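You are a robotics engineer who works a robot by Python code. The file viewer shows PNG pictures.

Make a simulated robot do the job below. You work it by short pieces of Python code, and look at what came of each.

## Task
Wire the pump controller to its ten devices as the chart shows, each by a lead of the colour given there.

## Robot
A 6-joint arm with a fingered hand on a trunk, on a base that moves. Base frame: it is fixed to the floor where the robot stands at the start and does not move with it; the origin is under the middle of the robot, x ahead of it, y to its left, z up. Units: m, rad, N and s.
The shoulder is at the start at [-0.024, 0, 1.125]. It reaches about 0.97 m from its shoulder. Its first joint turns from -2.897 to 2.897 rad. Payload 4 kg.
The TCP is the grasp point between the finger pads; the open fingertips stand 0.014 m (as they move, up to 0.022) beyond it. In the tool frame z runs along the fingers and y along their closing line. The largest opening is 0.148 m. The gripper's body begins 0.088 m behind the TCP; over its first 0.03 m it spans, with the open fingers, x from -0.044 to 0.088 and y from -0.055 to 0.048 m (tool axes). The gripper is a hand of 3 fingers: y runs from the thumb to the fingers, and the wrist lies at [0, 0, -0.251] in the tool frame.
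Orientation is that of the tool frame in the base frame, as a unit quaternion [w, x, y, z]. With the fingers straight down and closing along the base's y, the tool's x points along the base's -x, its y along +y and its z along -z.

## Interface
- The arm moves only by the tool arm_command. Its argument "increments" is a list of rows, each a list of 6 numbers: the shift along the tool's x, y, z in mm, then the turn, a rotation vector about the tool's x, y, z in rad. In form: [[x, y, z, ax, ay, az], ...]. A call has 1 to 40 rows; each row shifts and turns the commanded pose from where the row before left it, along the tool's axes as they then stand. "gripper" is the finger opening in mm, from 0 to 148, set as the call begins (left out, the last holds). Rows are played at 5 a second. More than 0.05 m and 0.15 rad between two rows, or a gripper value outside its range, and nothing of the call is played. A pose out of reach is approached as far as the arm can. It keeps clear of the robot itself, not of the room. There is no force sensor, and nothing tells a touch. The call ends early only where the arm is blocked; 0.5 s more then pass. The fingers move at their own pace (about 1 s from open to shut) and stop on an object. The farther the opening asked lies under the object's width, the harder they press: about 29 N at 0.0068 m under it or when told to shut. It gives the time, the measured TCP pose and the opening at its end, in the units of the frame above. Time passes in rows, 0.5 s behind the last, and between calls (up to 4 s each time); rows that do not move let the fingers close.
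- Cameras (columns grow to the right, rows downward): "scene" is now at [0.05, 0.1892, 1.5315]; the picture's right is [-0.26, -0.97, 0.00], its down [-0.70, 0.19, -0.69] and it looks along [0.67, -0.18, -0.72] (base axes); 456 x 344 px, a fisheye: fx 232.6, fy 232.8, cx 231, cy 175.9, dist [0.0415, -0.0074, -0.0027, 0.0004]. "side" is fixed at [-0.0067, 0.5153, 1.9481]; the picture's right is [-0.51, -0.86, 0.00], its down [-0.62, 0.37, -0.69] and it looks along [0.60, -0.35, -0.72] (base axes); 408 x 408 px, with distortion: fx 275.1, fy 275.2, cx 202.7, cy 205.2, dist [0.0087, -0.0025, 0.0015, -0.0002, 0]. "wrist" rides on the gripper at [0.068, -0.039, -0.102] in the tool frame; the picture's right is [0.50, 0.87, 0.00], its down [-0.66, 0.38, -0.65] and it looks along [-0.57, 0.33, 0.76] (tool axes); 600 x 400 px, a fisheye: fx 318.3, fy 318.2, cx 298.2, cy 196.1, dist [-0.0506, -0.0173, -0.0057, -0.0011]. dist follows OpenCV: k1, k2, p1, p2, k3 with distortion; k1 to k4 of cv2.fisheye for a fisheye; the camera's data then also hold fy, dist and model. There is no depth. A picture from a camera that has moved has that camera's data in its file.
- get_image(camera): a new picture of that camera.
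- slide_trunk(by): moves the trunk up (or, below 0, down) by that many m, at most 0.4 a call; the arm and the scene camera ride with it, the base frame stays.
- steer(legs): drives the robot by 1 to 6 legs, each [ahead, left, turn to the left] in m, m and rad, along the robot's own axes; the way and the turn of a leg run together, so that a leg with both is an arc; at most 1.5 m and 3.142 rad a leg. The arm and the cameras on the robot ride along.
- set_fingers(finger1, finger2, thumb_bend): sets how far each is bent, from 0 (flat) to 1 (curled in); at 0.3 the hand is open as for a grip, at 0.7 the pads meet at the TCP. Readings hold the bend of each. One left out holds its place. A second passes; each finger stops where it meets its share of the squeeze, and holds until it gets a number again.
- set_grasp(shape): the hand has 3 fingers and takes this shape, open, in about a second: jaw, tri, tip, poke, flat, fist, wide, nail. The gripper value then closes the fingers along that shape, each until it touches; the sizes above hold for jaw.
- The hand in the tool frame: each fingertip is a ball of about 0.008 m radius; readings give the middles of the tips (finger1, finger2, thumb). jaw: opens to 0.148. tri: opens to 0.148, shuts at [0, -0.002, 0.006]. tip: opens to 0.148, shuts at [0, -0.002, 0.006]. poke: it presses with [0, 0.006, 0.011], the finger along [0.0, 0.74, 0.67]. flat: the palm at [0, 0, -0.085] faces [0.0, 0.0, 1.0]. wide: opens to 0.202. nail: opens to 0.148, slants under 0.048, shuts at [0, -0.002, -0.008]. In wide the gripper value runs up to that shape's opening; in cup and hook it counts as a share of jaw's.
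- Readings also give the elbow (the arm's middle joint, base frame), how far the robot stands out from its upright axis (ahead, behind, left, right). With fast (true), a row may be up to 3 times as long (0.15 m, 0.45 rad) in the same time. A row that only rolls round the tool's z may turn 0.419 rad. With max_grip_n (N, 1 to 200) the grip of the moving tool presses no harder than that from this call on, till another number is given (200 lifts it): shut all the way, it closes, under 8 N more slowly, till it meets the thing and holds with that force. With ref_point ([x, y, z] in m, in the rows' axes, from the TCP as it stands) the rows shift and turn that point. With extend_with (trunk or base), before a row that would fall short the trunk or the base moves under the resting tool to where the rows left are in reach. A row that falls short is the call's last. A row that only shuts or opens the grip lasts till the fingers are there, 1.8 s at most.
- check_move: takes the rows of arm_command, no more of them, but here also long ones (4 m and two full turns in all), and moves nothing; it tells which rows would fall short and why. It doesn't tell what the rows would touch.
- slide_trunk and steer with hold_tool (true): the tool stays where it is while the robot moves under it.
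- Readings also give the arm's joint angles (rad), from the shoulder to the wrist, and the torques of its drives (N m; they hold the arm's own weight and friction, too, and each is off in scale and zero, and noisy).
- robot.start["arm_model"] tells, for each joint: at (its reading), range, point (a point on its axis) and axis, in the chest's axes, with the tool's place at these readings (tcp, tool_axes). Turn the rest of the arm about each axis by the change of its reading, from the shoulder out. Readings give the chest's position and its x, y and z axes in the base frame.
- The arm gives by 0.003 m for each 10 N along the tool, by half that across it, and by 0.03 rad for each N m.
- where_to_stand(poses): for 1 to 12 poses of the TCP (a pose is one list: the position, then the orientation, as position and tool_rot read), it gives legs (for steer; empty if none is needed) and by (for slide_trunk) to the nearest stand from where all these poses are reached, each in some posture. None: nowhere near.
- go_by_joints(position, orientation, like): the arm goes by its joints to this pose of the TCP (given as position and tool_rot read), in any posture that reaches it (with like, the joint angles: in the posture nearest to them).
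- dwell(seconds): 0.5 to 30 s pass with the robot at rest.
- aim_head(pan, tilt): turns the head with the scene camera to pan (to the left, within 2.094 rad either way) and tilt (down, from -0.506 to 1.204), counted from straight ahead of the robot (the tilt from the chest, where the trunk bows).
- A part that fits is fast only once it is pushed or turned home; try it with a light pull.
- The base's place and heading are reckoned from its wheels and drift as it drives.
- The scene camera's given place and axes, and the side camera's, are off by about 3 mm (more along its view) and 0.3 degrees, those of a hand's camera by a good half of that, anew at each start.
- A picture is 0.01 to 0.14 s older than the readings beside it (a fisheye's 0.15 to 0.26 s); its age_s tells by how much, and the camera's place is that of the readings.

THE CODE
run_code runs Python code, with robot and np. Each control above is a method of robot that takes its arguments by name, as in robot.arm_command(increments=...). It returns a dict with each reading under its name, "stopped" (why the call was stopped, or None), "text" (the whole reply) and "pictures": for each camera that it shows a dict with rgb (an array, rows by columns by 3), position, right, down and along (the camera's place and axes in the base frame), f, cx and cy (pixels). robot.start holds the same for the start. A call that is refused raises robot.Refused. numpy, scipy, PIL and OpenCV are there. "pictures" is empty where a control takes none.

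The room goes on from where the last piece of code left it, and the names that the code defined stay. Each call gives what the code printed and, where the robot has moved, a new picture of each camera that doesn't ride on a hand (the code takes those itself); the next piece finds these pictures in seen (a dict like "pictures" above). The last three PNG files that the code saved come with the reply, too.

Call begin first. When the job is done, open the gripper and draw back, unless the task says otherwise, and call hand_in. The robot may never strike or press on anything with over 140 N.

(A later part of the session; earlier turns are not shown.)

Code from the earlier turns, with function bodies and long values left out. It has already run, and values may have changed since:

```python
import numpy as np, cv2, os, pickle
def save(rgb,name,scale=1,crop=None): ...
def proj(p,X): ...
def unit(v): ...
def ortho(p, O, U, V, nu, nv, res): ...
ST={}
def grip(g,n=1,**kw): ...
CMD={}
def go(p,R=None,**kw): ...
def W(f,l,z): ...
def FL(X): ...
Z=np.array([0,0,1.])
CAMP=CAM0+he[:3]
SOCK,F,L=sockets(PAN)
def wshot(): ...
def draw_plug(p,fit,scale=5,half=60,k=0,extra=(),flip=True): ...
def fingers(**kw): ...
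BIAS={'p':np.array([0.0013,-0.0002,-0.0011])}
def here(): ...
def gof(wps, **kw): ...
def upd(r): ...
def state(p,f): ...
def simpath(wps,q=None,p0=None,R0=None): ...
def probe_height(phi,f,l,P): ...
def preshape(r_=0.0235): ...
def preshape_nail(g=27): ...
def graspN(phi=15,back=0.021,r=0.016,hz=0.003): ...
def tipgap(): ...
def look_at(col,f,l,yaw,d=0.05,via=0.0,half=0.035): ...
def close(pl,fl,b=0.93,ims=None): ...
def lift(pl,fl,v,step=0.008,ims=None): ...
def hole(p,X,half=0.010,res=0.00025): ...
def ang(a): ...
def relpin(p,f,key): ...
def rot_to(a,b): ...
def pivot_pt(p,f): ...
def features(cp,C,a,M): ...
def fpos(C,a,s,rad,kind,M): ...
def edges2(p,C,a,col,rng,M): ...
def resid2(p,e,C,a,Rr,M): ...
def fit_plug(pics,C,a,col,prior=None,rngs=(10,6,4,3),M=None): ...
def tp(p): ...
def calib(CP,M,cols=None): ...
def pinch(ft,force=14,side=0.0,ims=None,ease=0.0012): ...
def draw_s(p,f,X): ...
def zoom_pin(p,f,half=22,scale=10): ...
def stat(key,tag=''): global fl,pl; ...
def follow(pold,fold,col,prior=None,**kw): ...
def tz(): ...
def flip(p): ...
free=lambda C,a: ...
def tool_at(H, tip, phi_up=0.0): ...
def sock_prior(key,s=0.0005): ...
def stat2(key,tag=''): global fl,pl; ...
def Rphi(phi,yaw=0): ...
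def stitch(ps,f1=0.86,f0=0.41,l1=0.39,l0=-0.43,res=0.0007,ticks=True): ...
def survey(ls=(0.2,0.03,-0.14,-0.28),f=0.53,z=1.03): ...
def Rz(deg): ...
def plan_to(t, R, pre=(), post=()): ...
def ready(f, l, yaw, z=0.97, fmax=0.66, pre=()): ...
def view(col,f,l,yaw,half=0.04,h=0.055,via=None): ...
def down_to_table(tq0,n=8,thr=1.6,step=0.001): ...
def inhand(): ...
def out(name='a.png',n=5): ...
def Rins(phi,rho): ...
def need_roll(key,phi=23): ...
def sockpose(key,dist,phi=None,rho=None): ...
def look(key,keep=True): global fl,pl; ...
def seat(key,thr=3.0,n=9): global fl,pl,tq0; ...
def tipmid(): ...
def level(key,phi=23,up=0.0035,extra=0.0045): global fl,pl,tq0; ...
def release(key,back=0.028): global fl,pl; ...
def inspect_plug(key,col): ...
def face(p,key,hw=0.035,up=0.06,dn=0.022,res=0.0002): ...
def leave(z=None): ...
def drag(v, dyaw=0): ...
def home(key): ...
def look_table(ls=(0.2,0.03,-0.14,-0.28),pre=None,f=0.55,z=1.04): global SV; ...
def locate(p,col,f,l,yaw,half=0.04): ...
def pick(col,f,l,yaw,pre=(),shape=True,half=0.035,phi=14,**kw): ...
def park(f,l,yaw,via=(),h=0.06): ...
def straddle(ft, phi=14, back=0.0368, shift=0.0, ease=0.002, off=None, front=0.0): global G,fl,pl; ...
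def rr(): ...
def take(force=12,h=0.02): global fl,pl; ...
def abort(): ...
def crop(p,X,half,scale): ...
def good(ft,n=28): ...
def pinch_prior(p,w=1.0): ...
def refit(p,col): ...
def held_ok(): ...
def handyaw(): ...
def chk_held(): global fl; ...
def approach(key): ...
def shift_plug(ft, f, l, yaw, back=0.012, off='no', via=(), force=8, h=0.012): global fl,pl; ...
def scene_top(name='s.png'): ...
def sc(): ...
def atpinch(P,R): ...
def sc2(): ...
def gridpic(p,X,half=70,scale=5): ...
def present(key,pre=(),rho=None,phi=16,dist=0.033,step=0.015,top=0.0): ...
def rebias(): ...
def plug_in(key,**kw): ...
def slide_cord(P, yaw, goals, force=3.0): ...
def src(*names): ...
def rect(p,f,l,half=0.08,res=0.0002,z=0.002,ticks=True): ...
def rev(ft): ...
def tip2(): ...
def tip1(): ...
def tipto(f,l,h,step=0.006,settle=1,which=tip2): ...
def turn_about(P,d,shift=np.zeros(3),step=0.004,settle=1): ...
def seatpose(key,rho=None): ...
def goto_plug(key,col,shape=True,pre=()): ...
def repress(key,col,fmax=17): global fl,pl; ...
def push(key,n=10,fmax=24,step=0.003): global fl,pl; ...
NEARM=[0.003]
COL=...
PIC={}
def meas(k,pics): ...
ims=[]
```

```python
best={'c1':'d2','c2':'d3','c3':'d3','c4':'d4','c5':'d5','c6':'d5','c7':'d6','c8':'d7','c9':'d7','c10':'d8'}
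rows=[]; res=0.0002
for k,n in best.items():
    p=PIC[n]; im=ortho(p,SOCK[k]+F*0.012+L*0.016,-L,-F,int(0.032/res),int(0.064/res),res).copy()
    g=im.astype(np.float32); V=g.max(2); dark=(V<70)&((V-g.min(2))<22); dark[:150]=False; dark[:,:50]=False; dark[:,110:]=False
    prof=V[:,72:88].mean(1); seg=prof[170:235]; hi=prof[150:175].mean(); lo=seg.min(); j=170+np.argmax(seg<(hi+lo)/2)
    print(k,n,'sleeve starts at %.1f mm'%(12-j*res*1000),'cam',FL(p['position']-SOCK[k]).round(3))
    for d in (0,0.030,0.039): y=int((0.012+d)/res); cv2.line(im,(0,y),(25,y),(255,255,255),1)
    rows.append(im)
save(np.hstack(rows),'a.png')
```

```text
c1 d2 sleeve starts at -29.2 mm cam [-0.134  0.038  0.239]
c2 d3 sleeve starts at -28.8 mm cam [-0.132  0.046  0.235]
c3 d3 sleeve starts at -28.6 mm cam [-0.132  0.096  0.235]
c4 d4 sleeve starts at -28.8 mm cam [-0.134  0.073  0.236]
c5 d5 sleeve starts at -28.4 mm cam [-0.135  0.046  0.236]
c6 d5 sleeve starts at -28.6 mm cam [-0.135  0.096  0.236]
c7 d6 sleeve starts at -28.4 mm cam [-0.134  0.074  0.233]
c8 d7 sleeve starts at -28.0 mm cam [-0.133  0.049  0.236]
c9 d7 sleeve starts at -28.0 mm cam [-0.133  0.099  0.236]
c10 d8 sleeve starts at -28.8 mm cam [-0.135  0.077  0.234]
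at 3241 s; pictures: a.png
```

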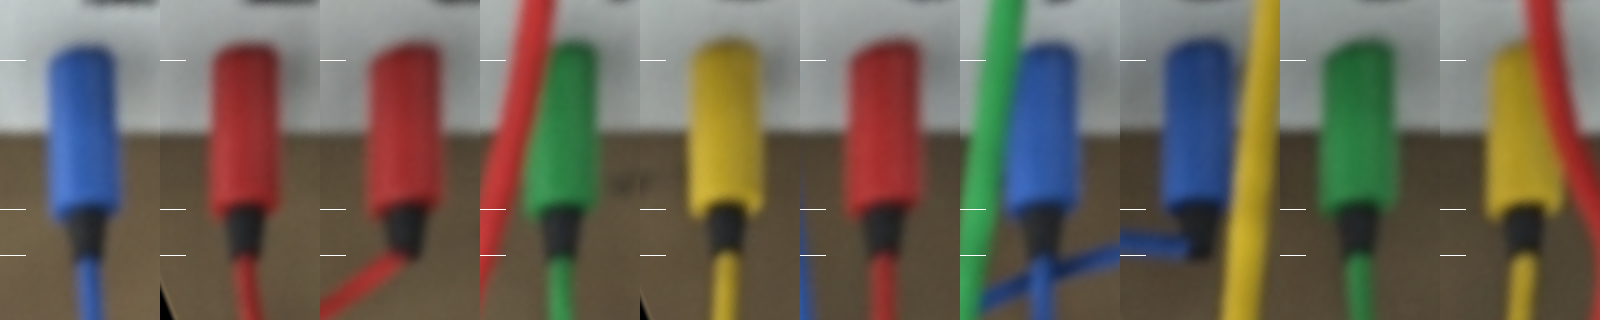

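```python
go(CMD['p']-F*0.08+Z*0.02,settle=0)
gof(plan_to(W(0.56,-0.05,1.13),Rphi(8,20))); fingers(finger1=0.5,finger2=0.5); upd(robot.set_grasp(shape='wide'))
def camR(d,roll=0):
    # tool orientation whose hand camera looks along d with the picture upside down as usual
    al=unit(np.array([-0.57,0.33,0.76])); dn=np.array([-0.66,0.38,-0.65]); dn=unit(dn-(dn@al)*al); rt=np.cross(dn,al)
    d=unit(d); up=unit(Z-(Z@d)*d); return np.c_[np.cross(up,d),up,d]@np.c_[rt,dn,al].T
PP=[]
for P,T in (((0.56,-0.03,1.20),(0.86,-0.02,1.20)),((0.55,0.12,1.12),(0.80,0.12,0.98)),((0.55,-0.16,1.12),(0.80,-0.16,0.98))):
    R=camR(W(*T)-W(*P)); t=W(*P)-R@CAMP; ok_=simpath([(t-BIAS['p'],R)])[0]; print(FL(t),ok_)
    tips=[FL(t+R@np.array(x)) for x in ST['r']['fingertips']]; print('  tips',np.round(tips,2).tolist())
    if ok_ and max(x[0] for x in tips)<0.72 and min(x[2] for x in tips)>0.98:
        gof([(t,R)],settle=3); PP.append(wshot())
for i,p in enumerate(PP): save(flip(p),'f%d.png'%i,2.0)
```

```text
[ 0.6864 -0.0253  1.1913] True
  tips [[0.64, 0.07, 1.16], [0.75, -0.02, 1.28], [0.65, -0.12, 1.16]]
[0.6561 0.1205 1.0506] True
  tips [[0.6, 0.22, 1.04], [0.75, 0.12, 1.1], [0.6, 0.03, 1.04]]
[ 0.6561 -0.1595  1.0506] True
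  tips [[0.6, -0.06, 1.04], [0.75, -0.16, 1.1], [0.6, -0.25, 1.04]]
at 3245 s; pictures: scene, side
```

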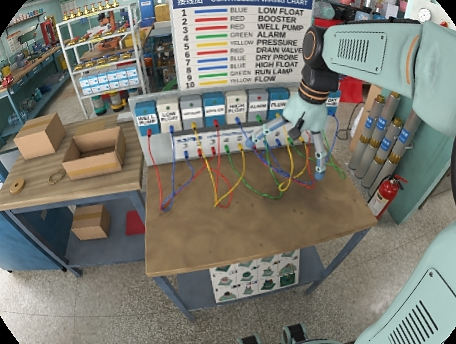

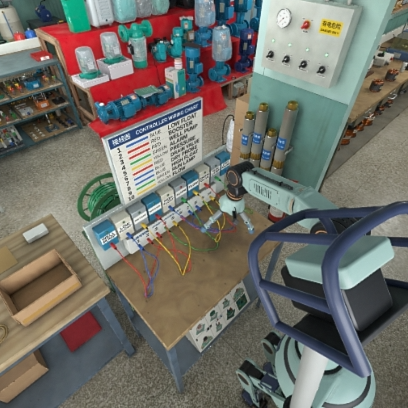

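```python
PP=[]
for P,T in (((0.52,0.14,1.13),(0.80,0.14,0.96)),((0.52,-0.16,1.13),(0.80,-0.16,0.96)),((0.52,-0.03,1.22),(0.86,-0.02,1.17))):
    R=camR(W(*T)-W(*P)); t=W(*P)-R@CAMP; ok_=simpath([(t-BIAS['p'],R)])[0]
    tips=[FL(t+R@np.array(x)) for x in ST['r']['fingertips']]; print(ok_,np.round(tips,2).tolist())
    if ok_ and max(x[0] for x in tips)<0.73 and min(x[2] for x in tips)>0.98:
        gof([(t,R)],settle=3); PP.append(wshot())
for i,p in enumerate(PP): save(flip(p),'f%d.png'%i,2.0)
```

```text
True [[0.57, 0.24, 1.05], [0.72, 0.14, 1.1], [0.57, 0.05, 1.05]]
True [[0.57, -0.06, 1.05], [0.73, -0.16, 1.1], [0.57, -0.25, 1.05]]
True [[0.59, 0.07, 1.17], [0.72, -0.02, 1.27], [0.6, -0.12, 1.17]]
at 3253 s; pictures: scene, side, f0.png, f1.png, f2.png
```

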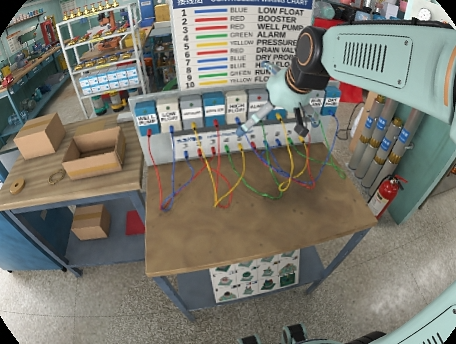

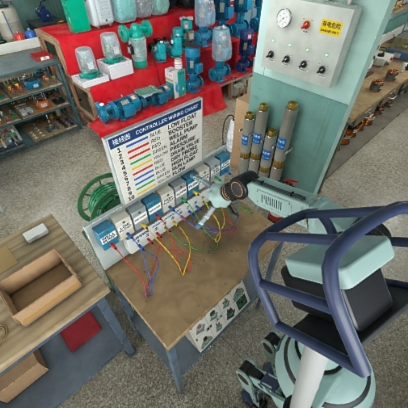

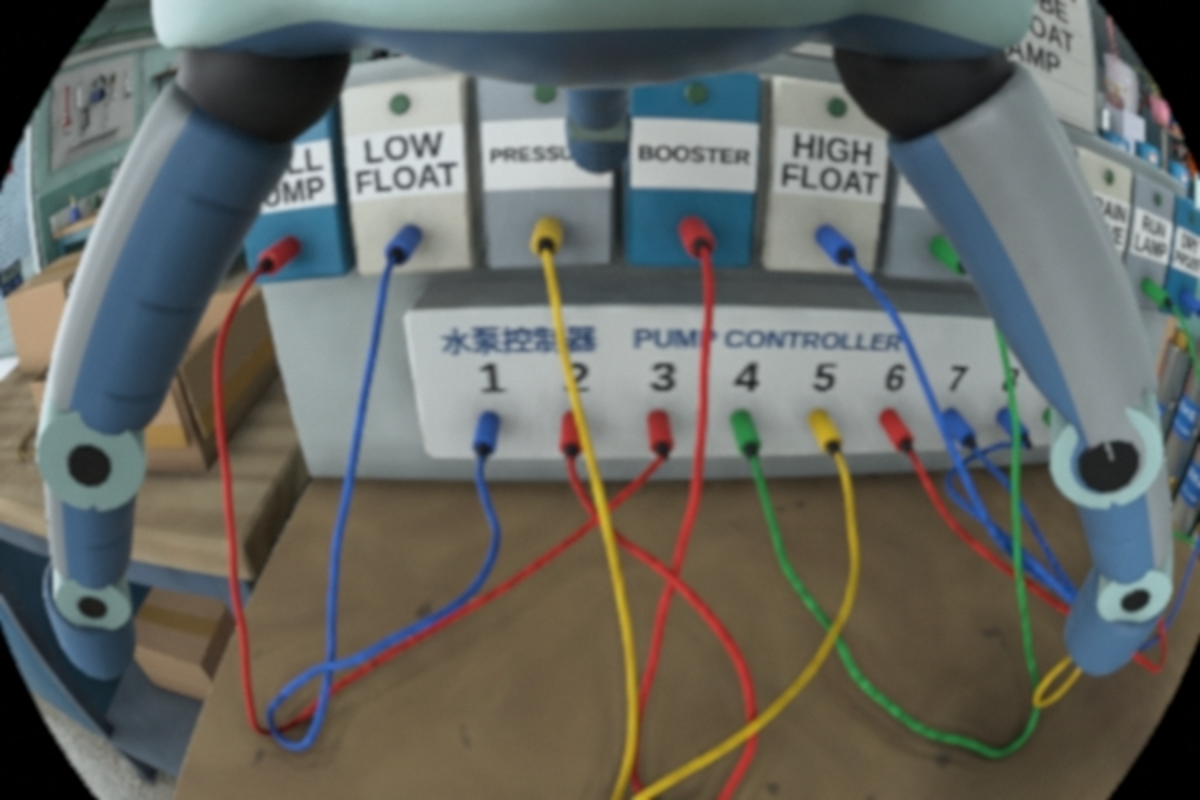

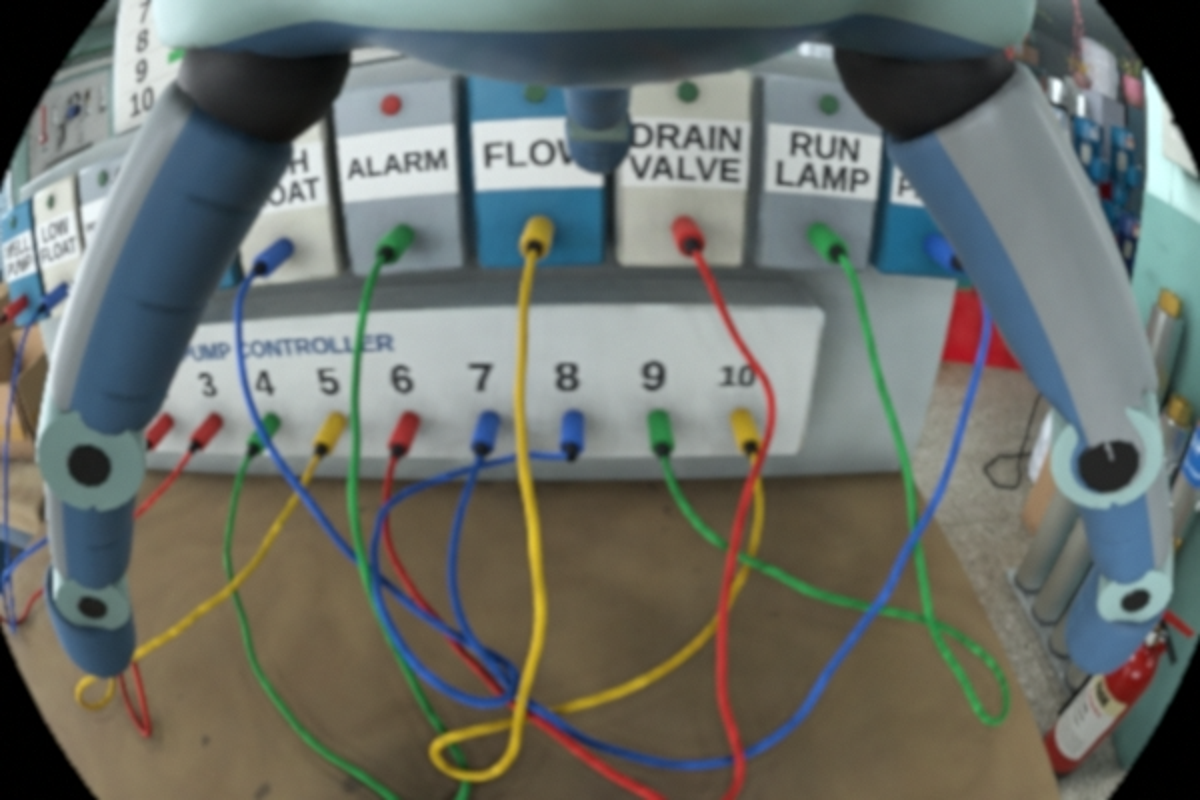

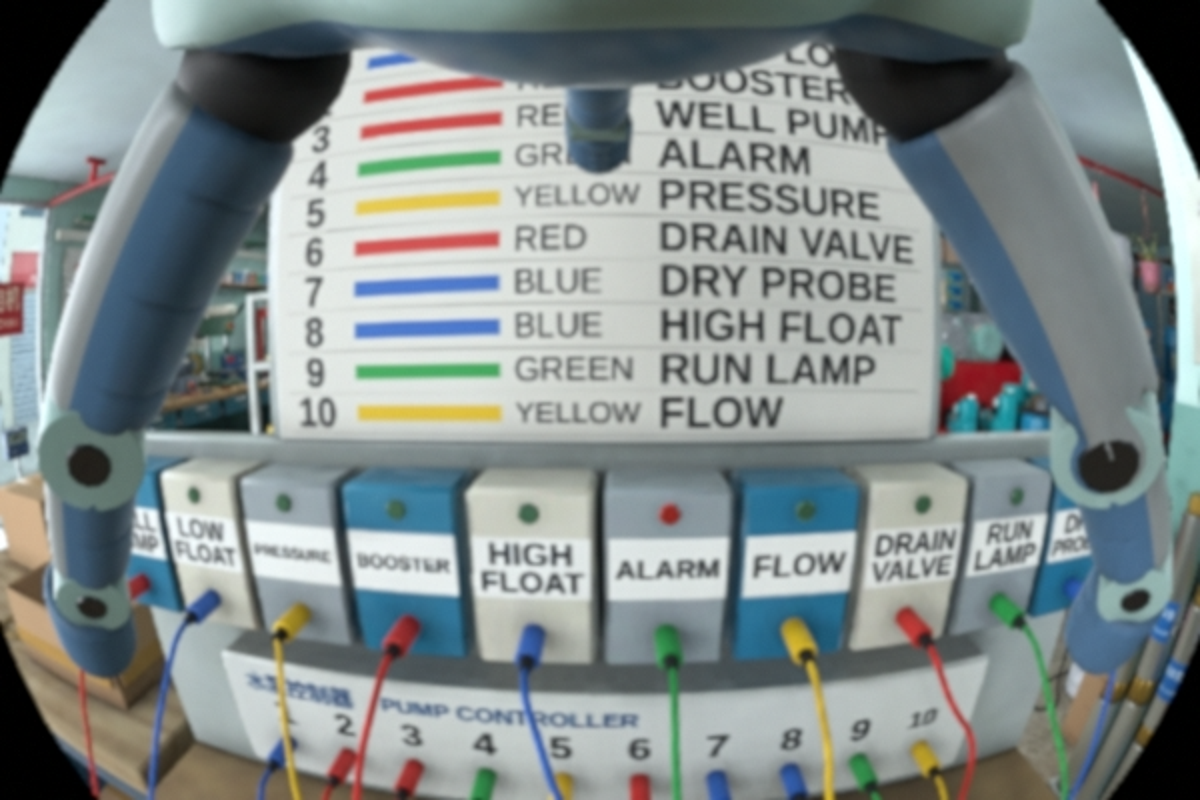

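```python
gof(plan_to(W(0.42,-0.2,1.15),Rphi(5,10),[(here()[0]-F*0.1,None)]),settle=2)
upd(robot.set_grasp(shape='jaw')); grip(148,5,max_grip_n=200); upd(robot.dwell(seconds=4))
s=robot.get_image(camera='scene'); im=s['pictures']['scene']['rgb']
save(cv2.resize(im[70:240,120:380],None,fx=4,fy=4,interpolation=cv2.INTER_CUBIC),'a.png'); print(FL(here()[0]),ST['r']['bend'])
```

```text
[ 0.4199 -0.2007  1.1485] [0.29, 0.29, 0.3]
at 3262 s; pictures: scene, side, a.png
```

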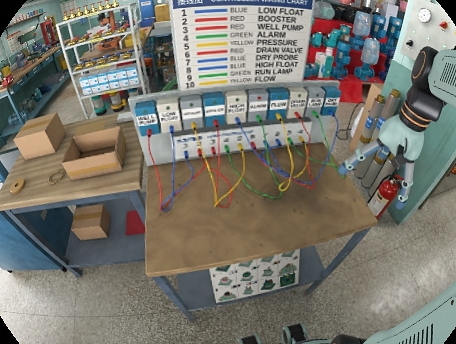

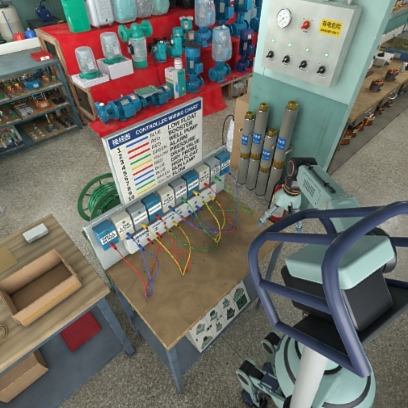

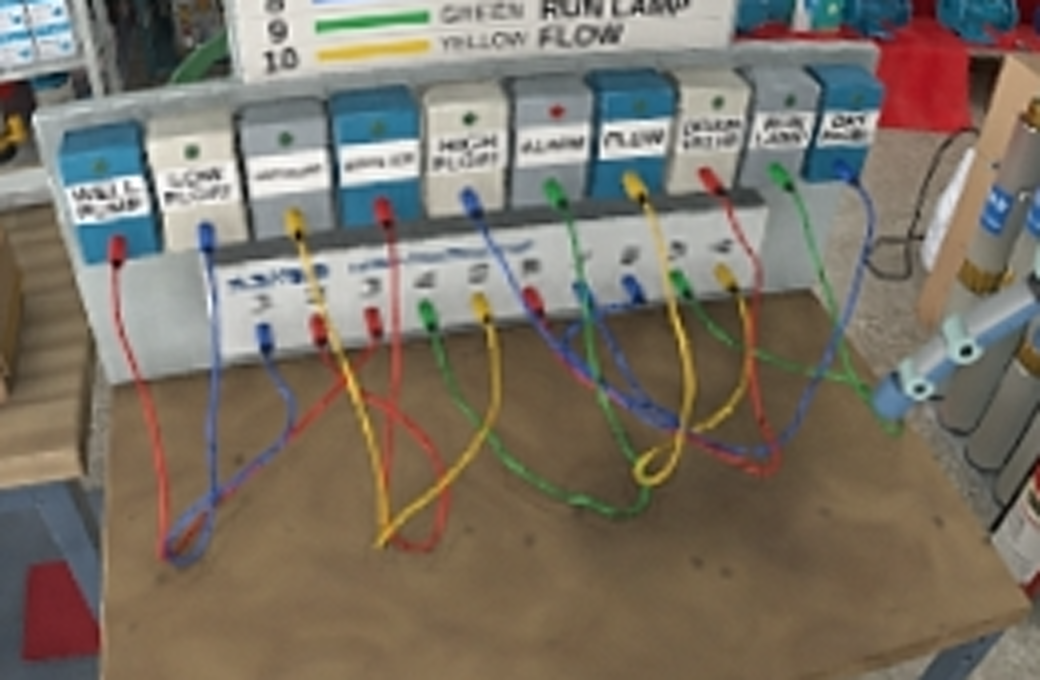

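Request:
hand_in()

```text
Handed in.
```

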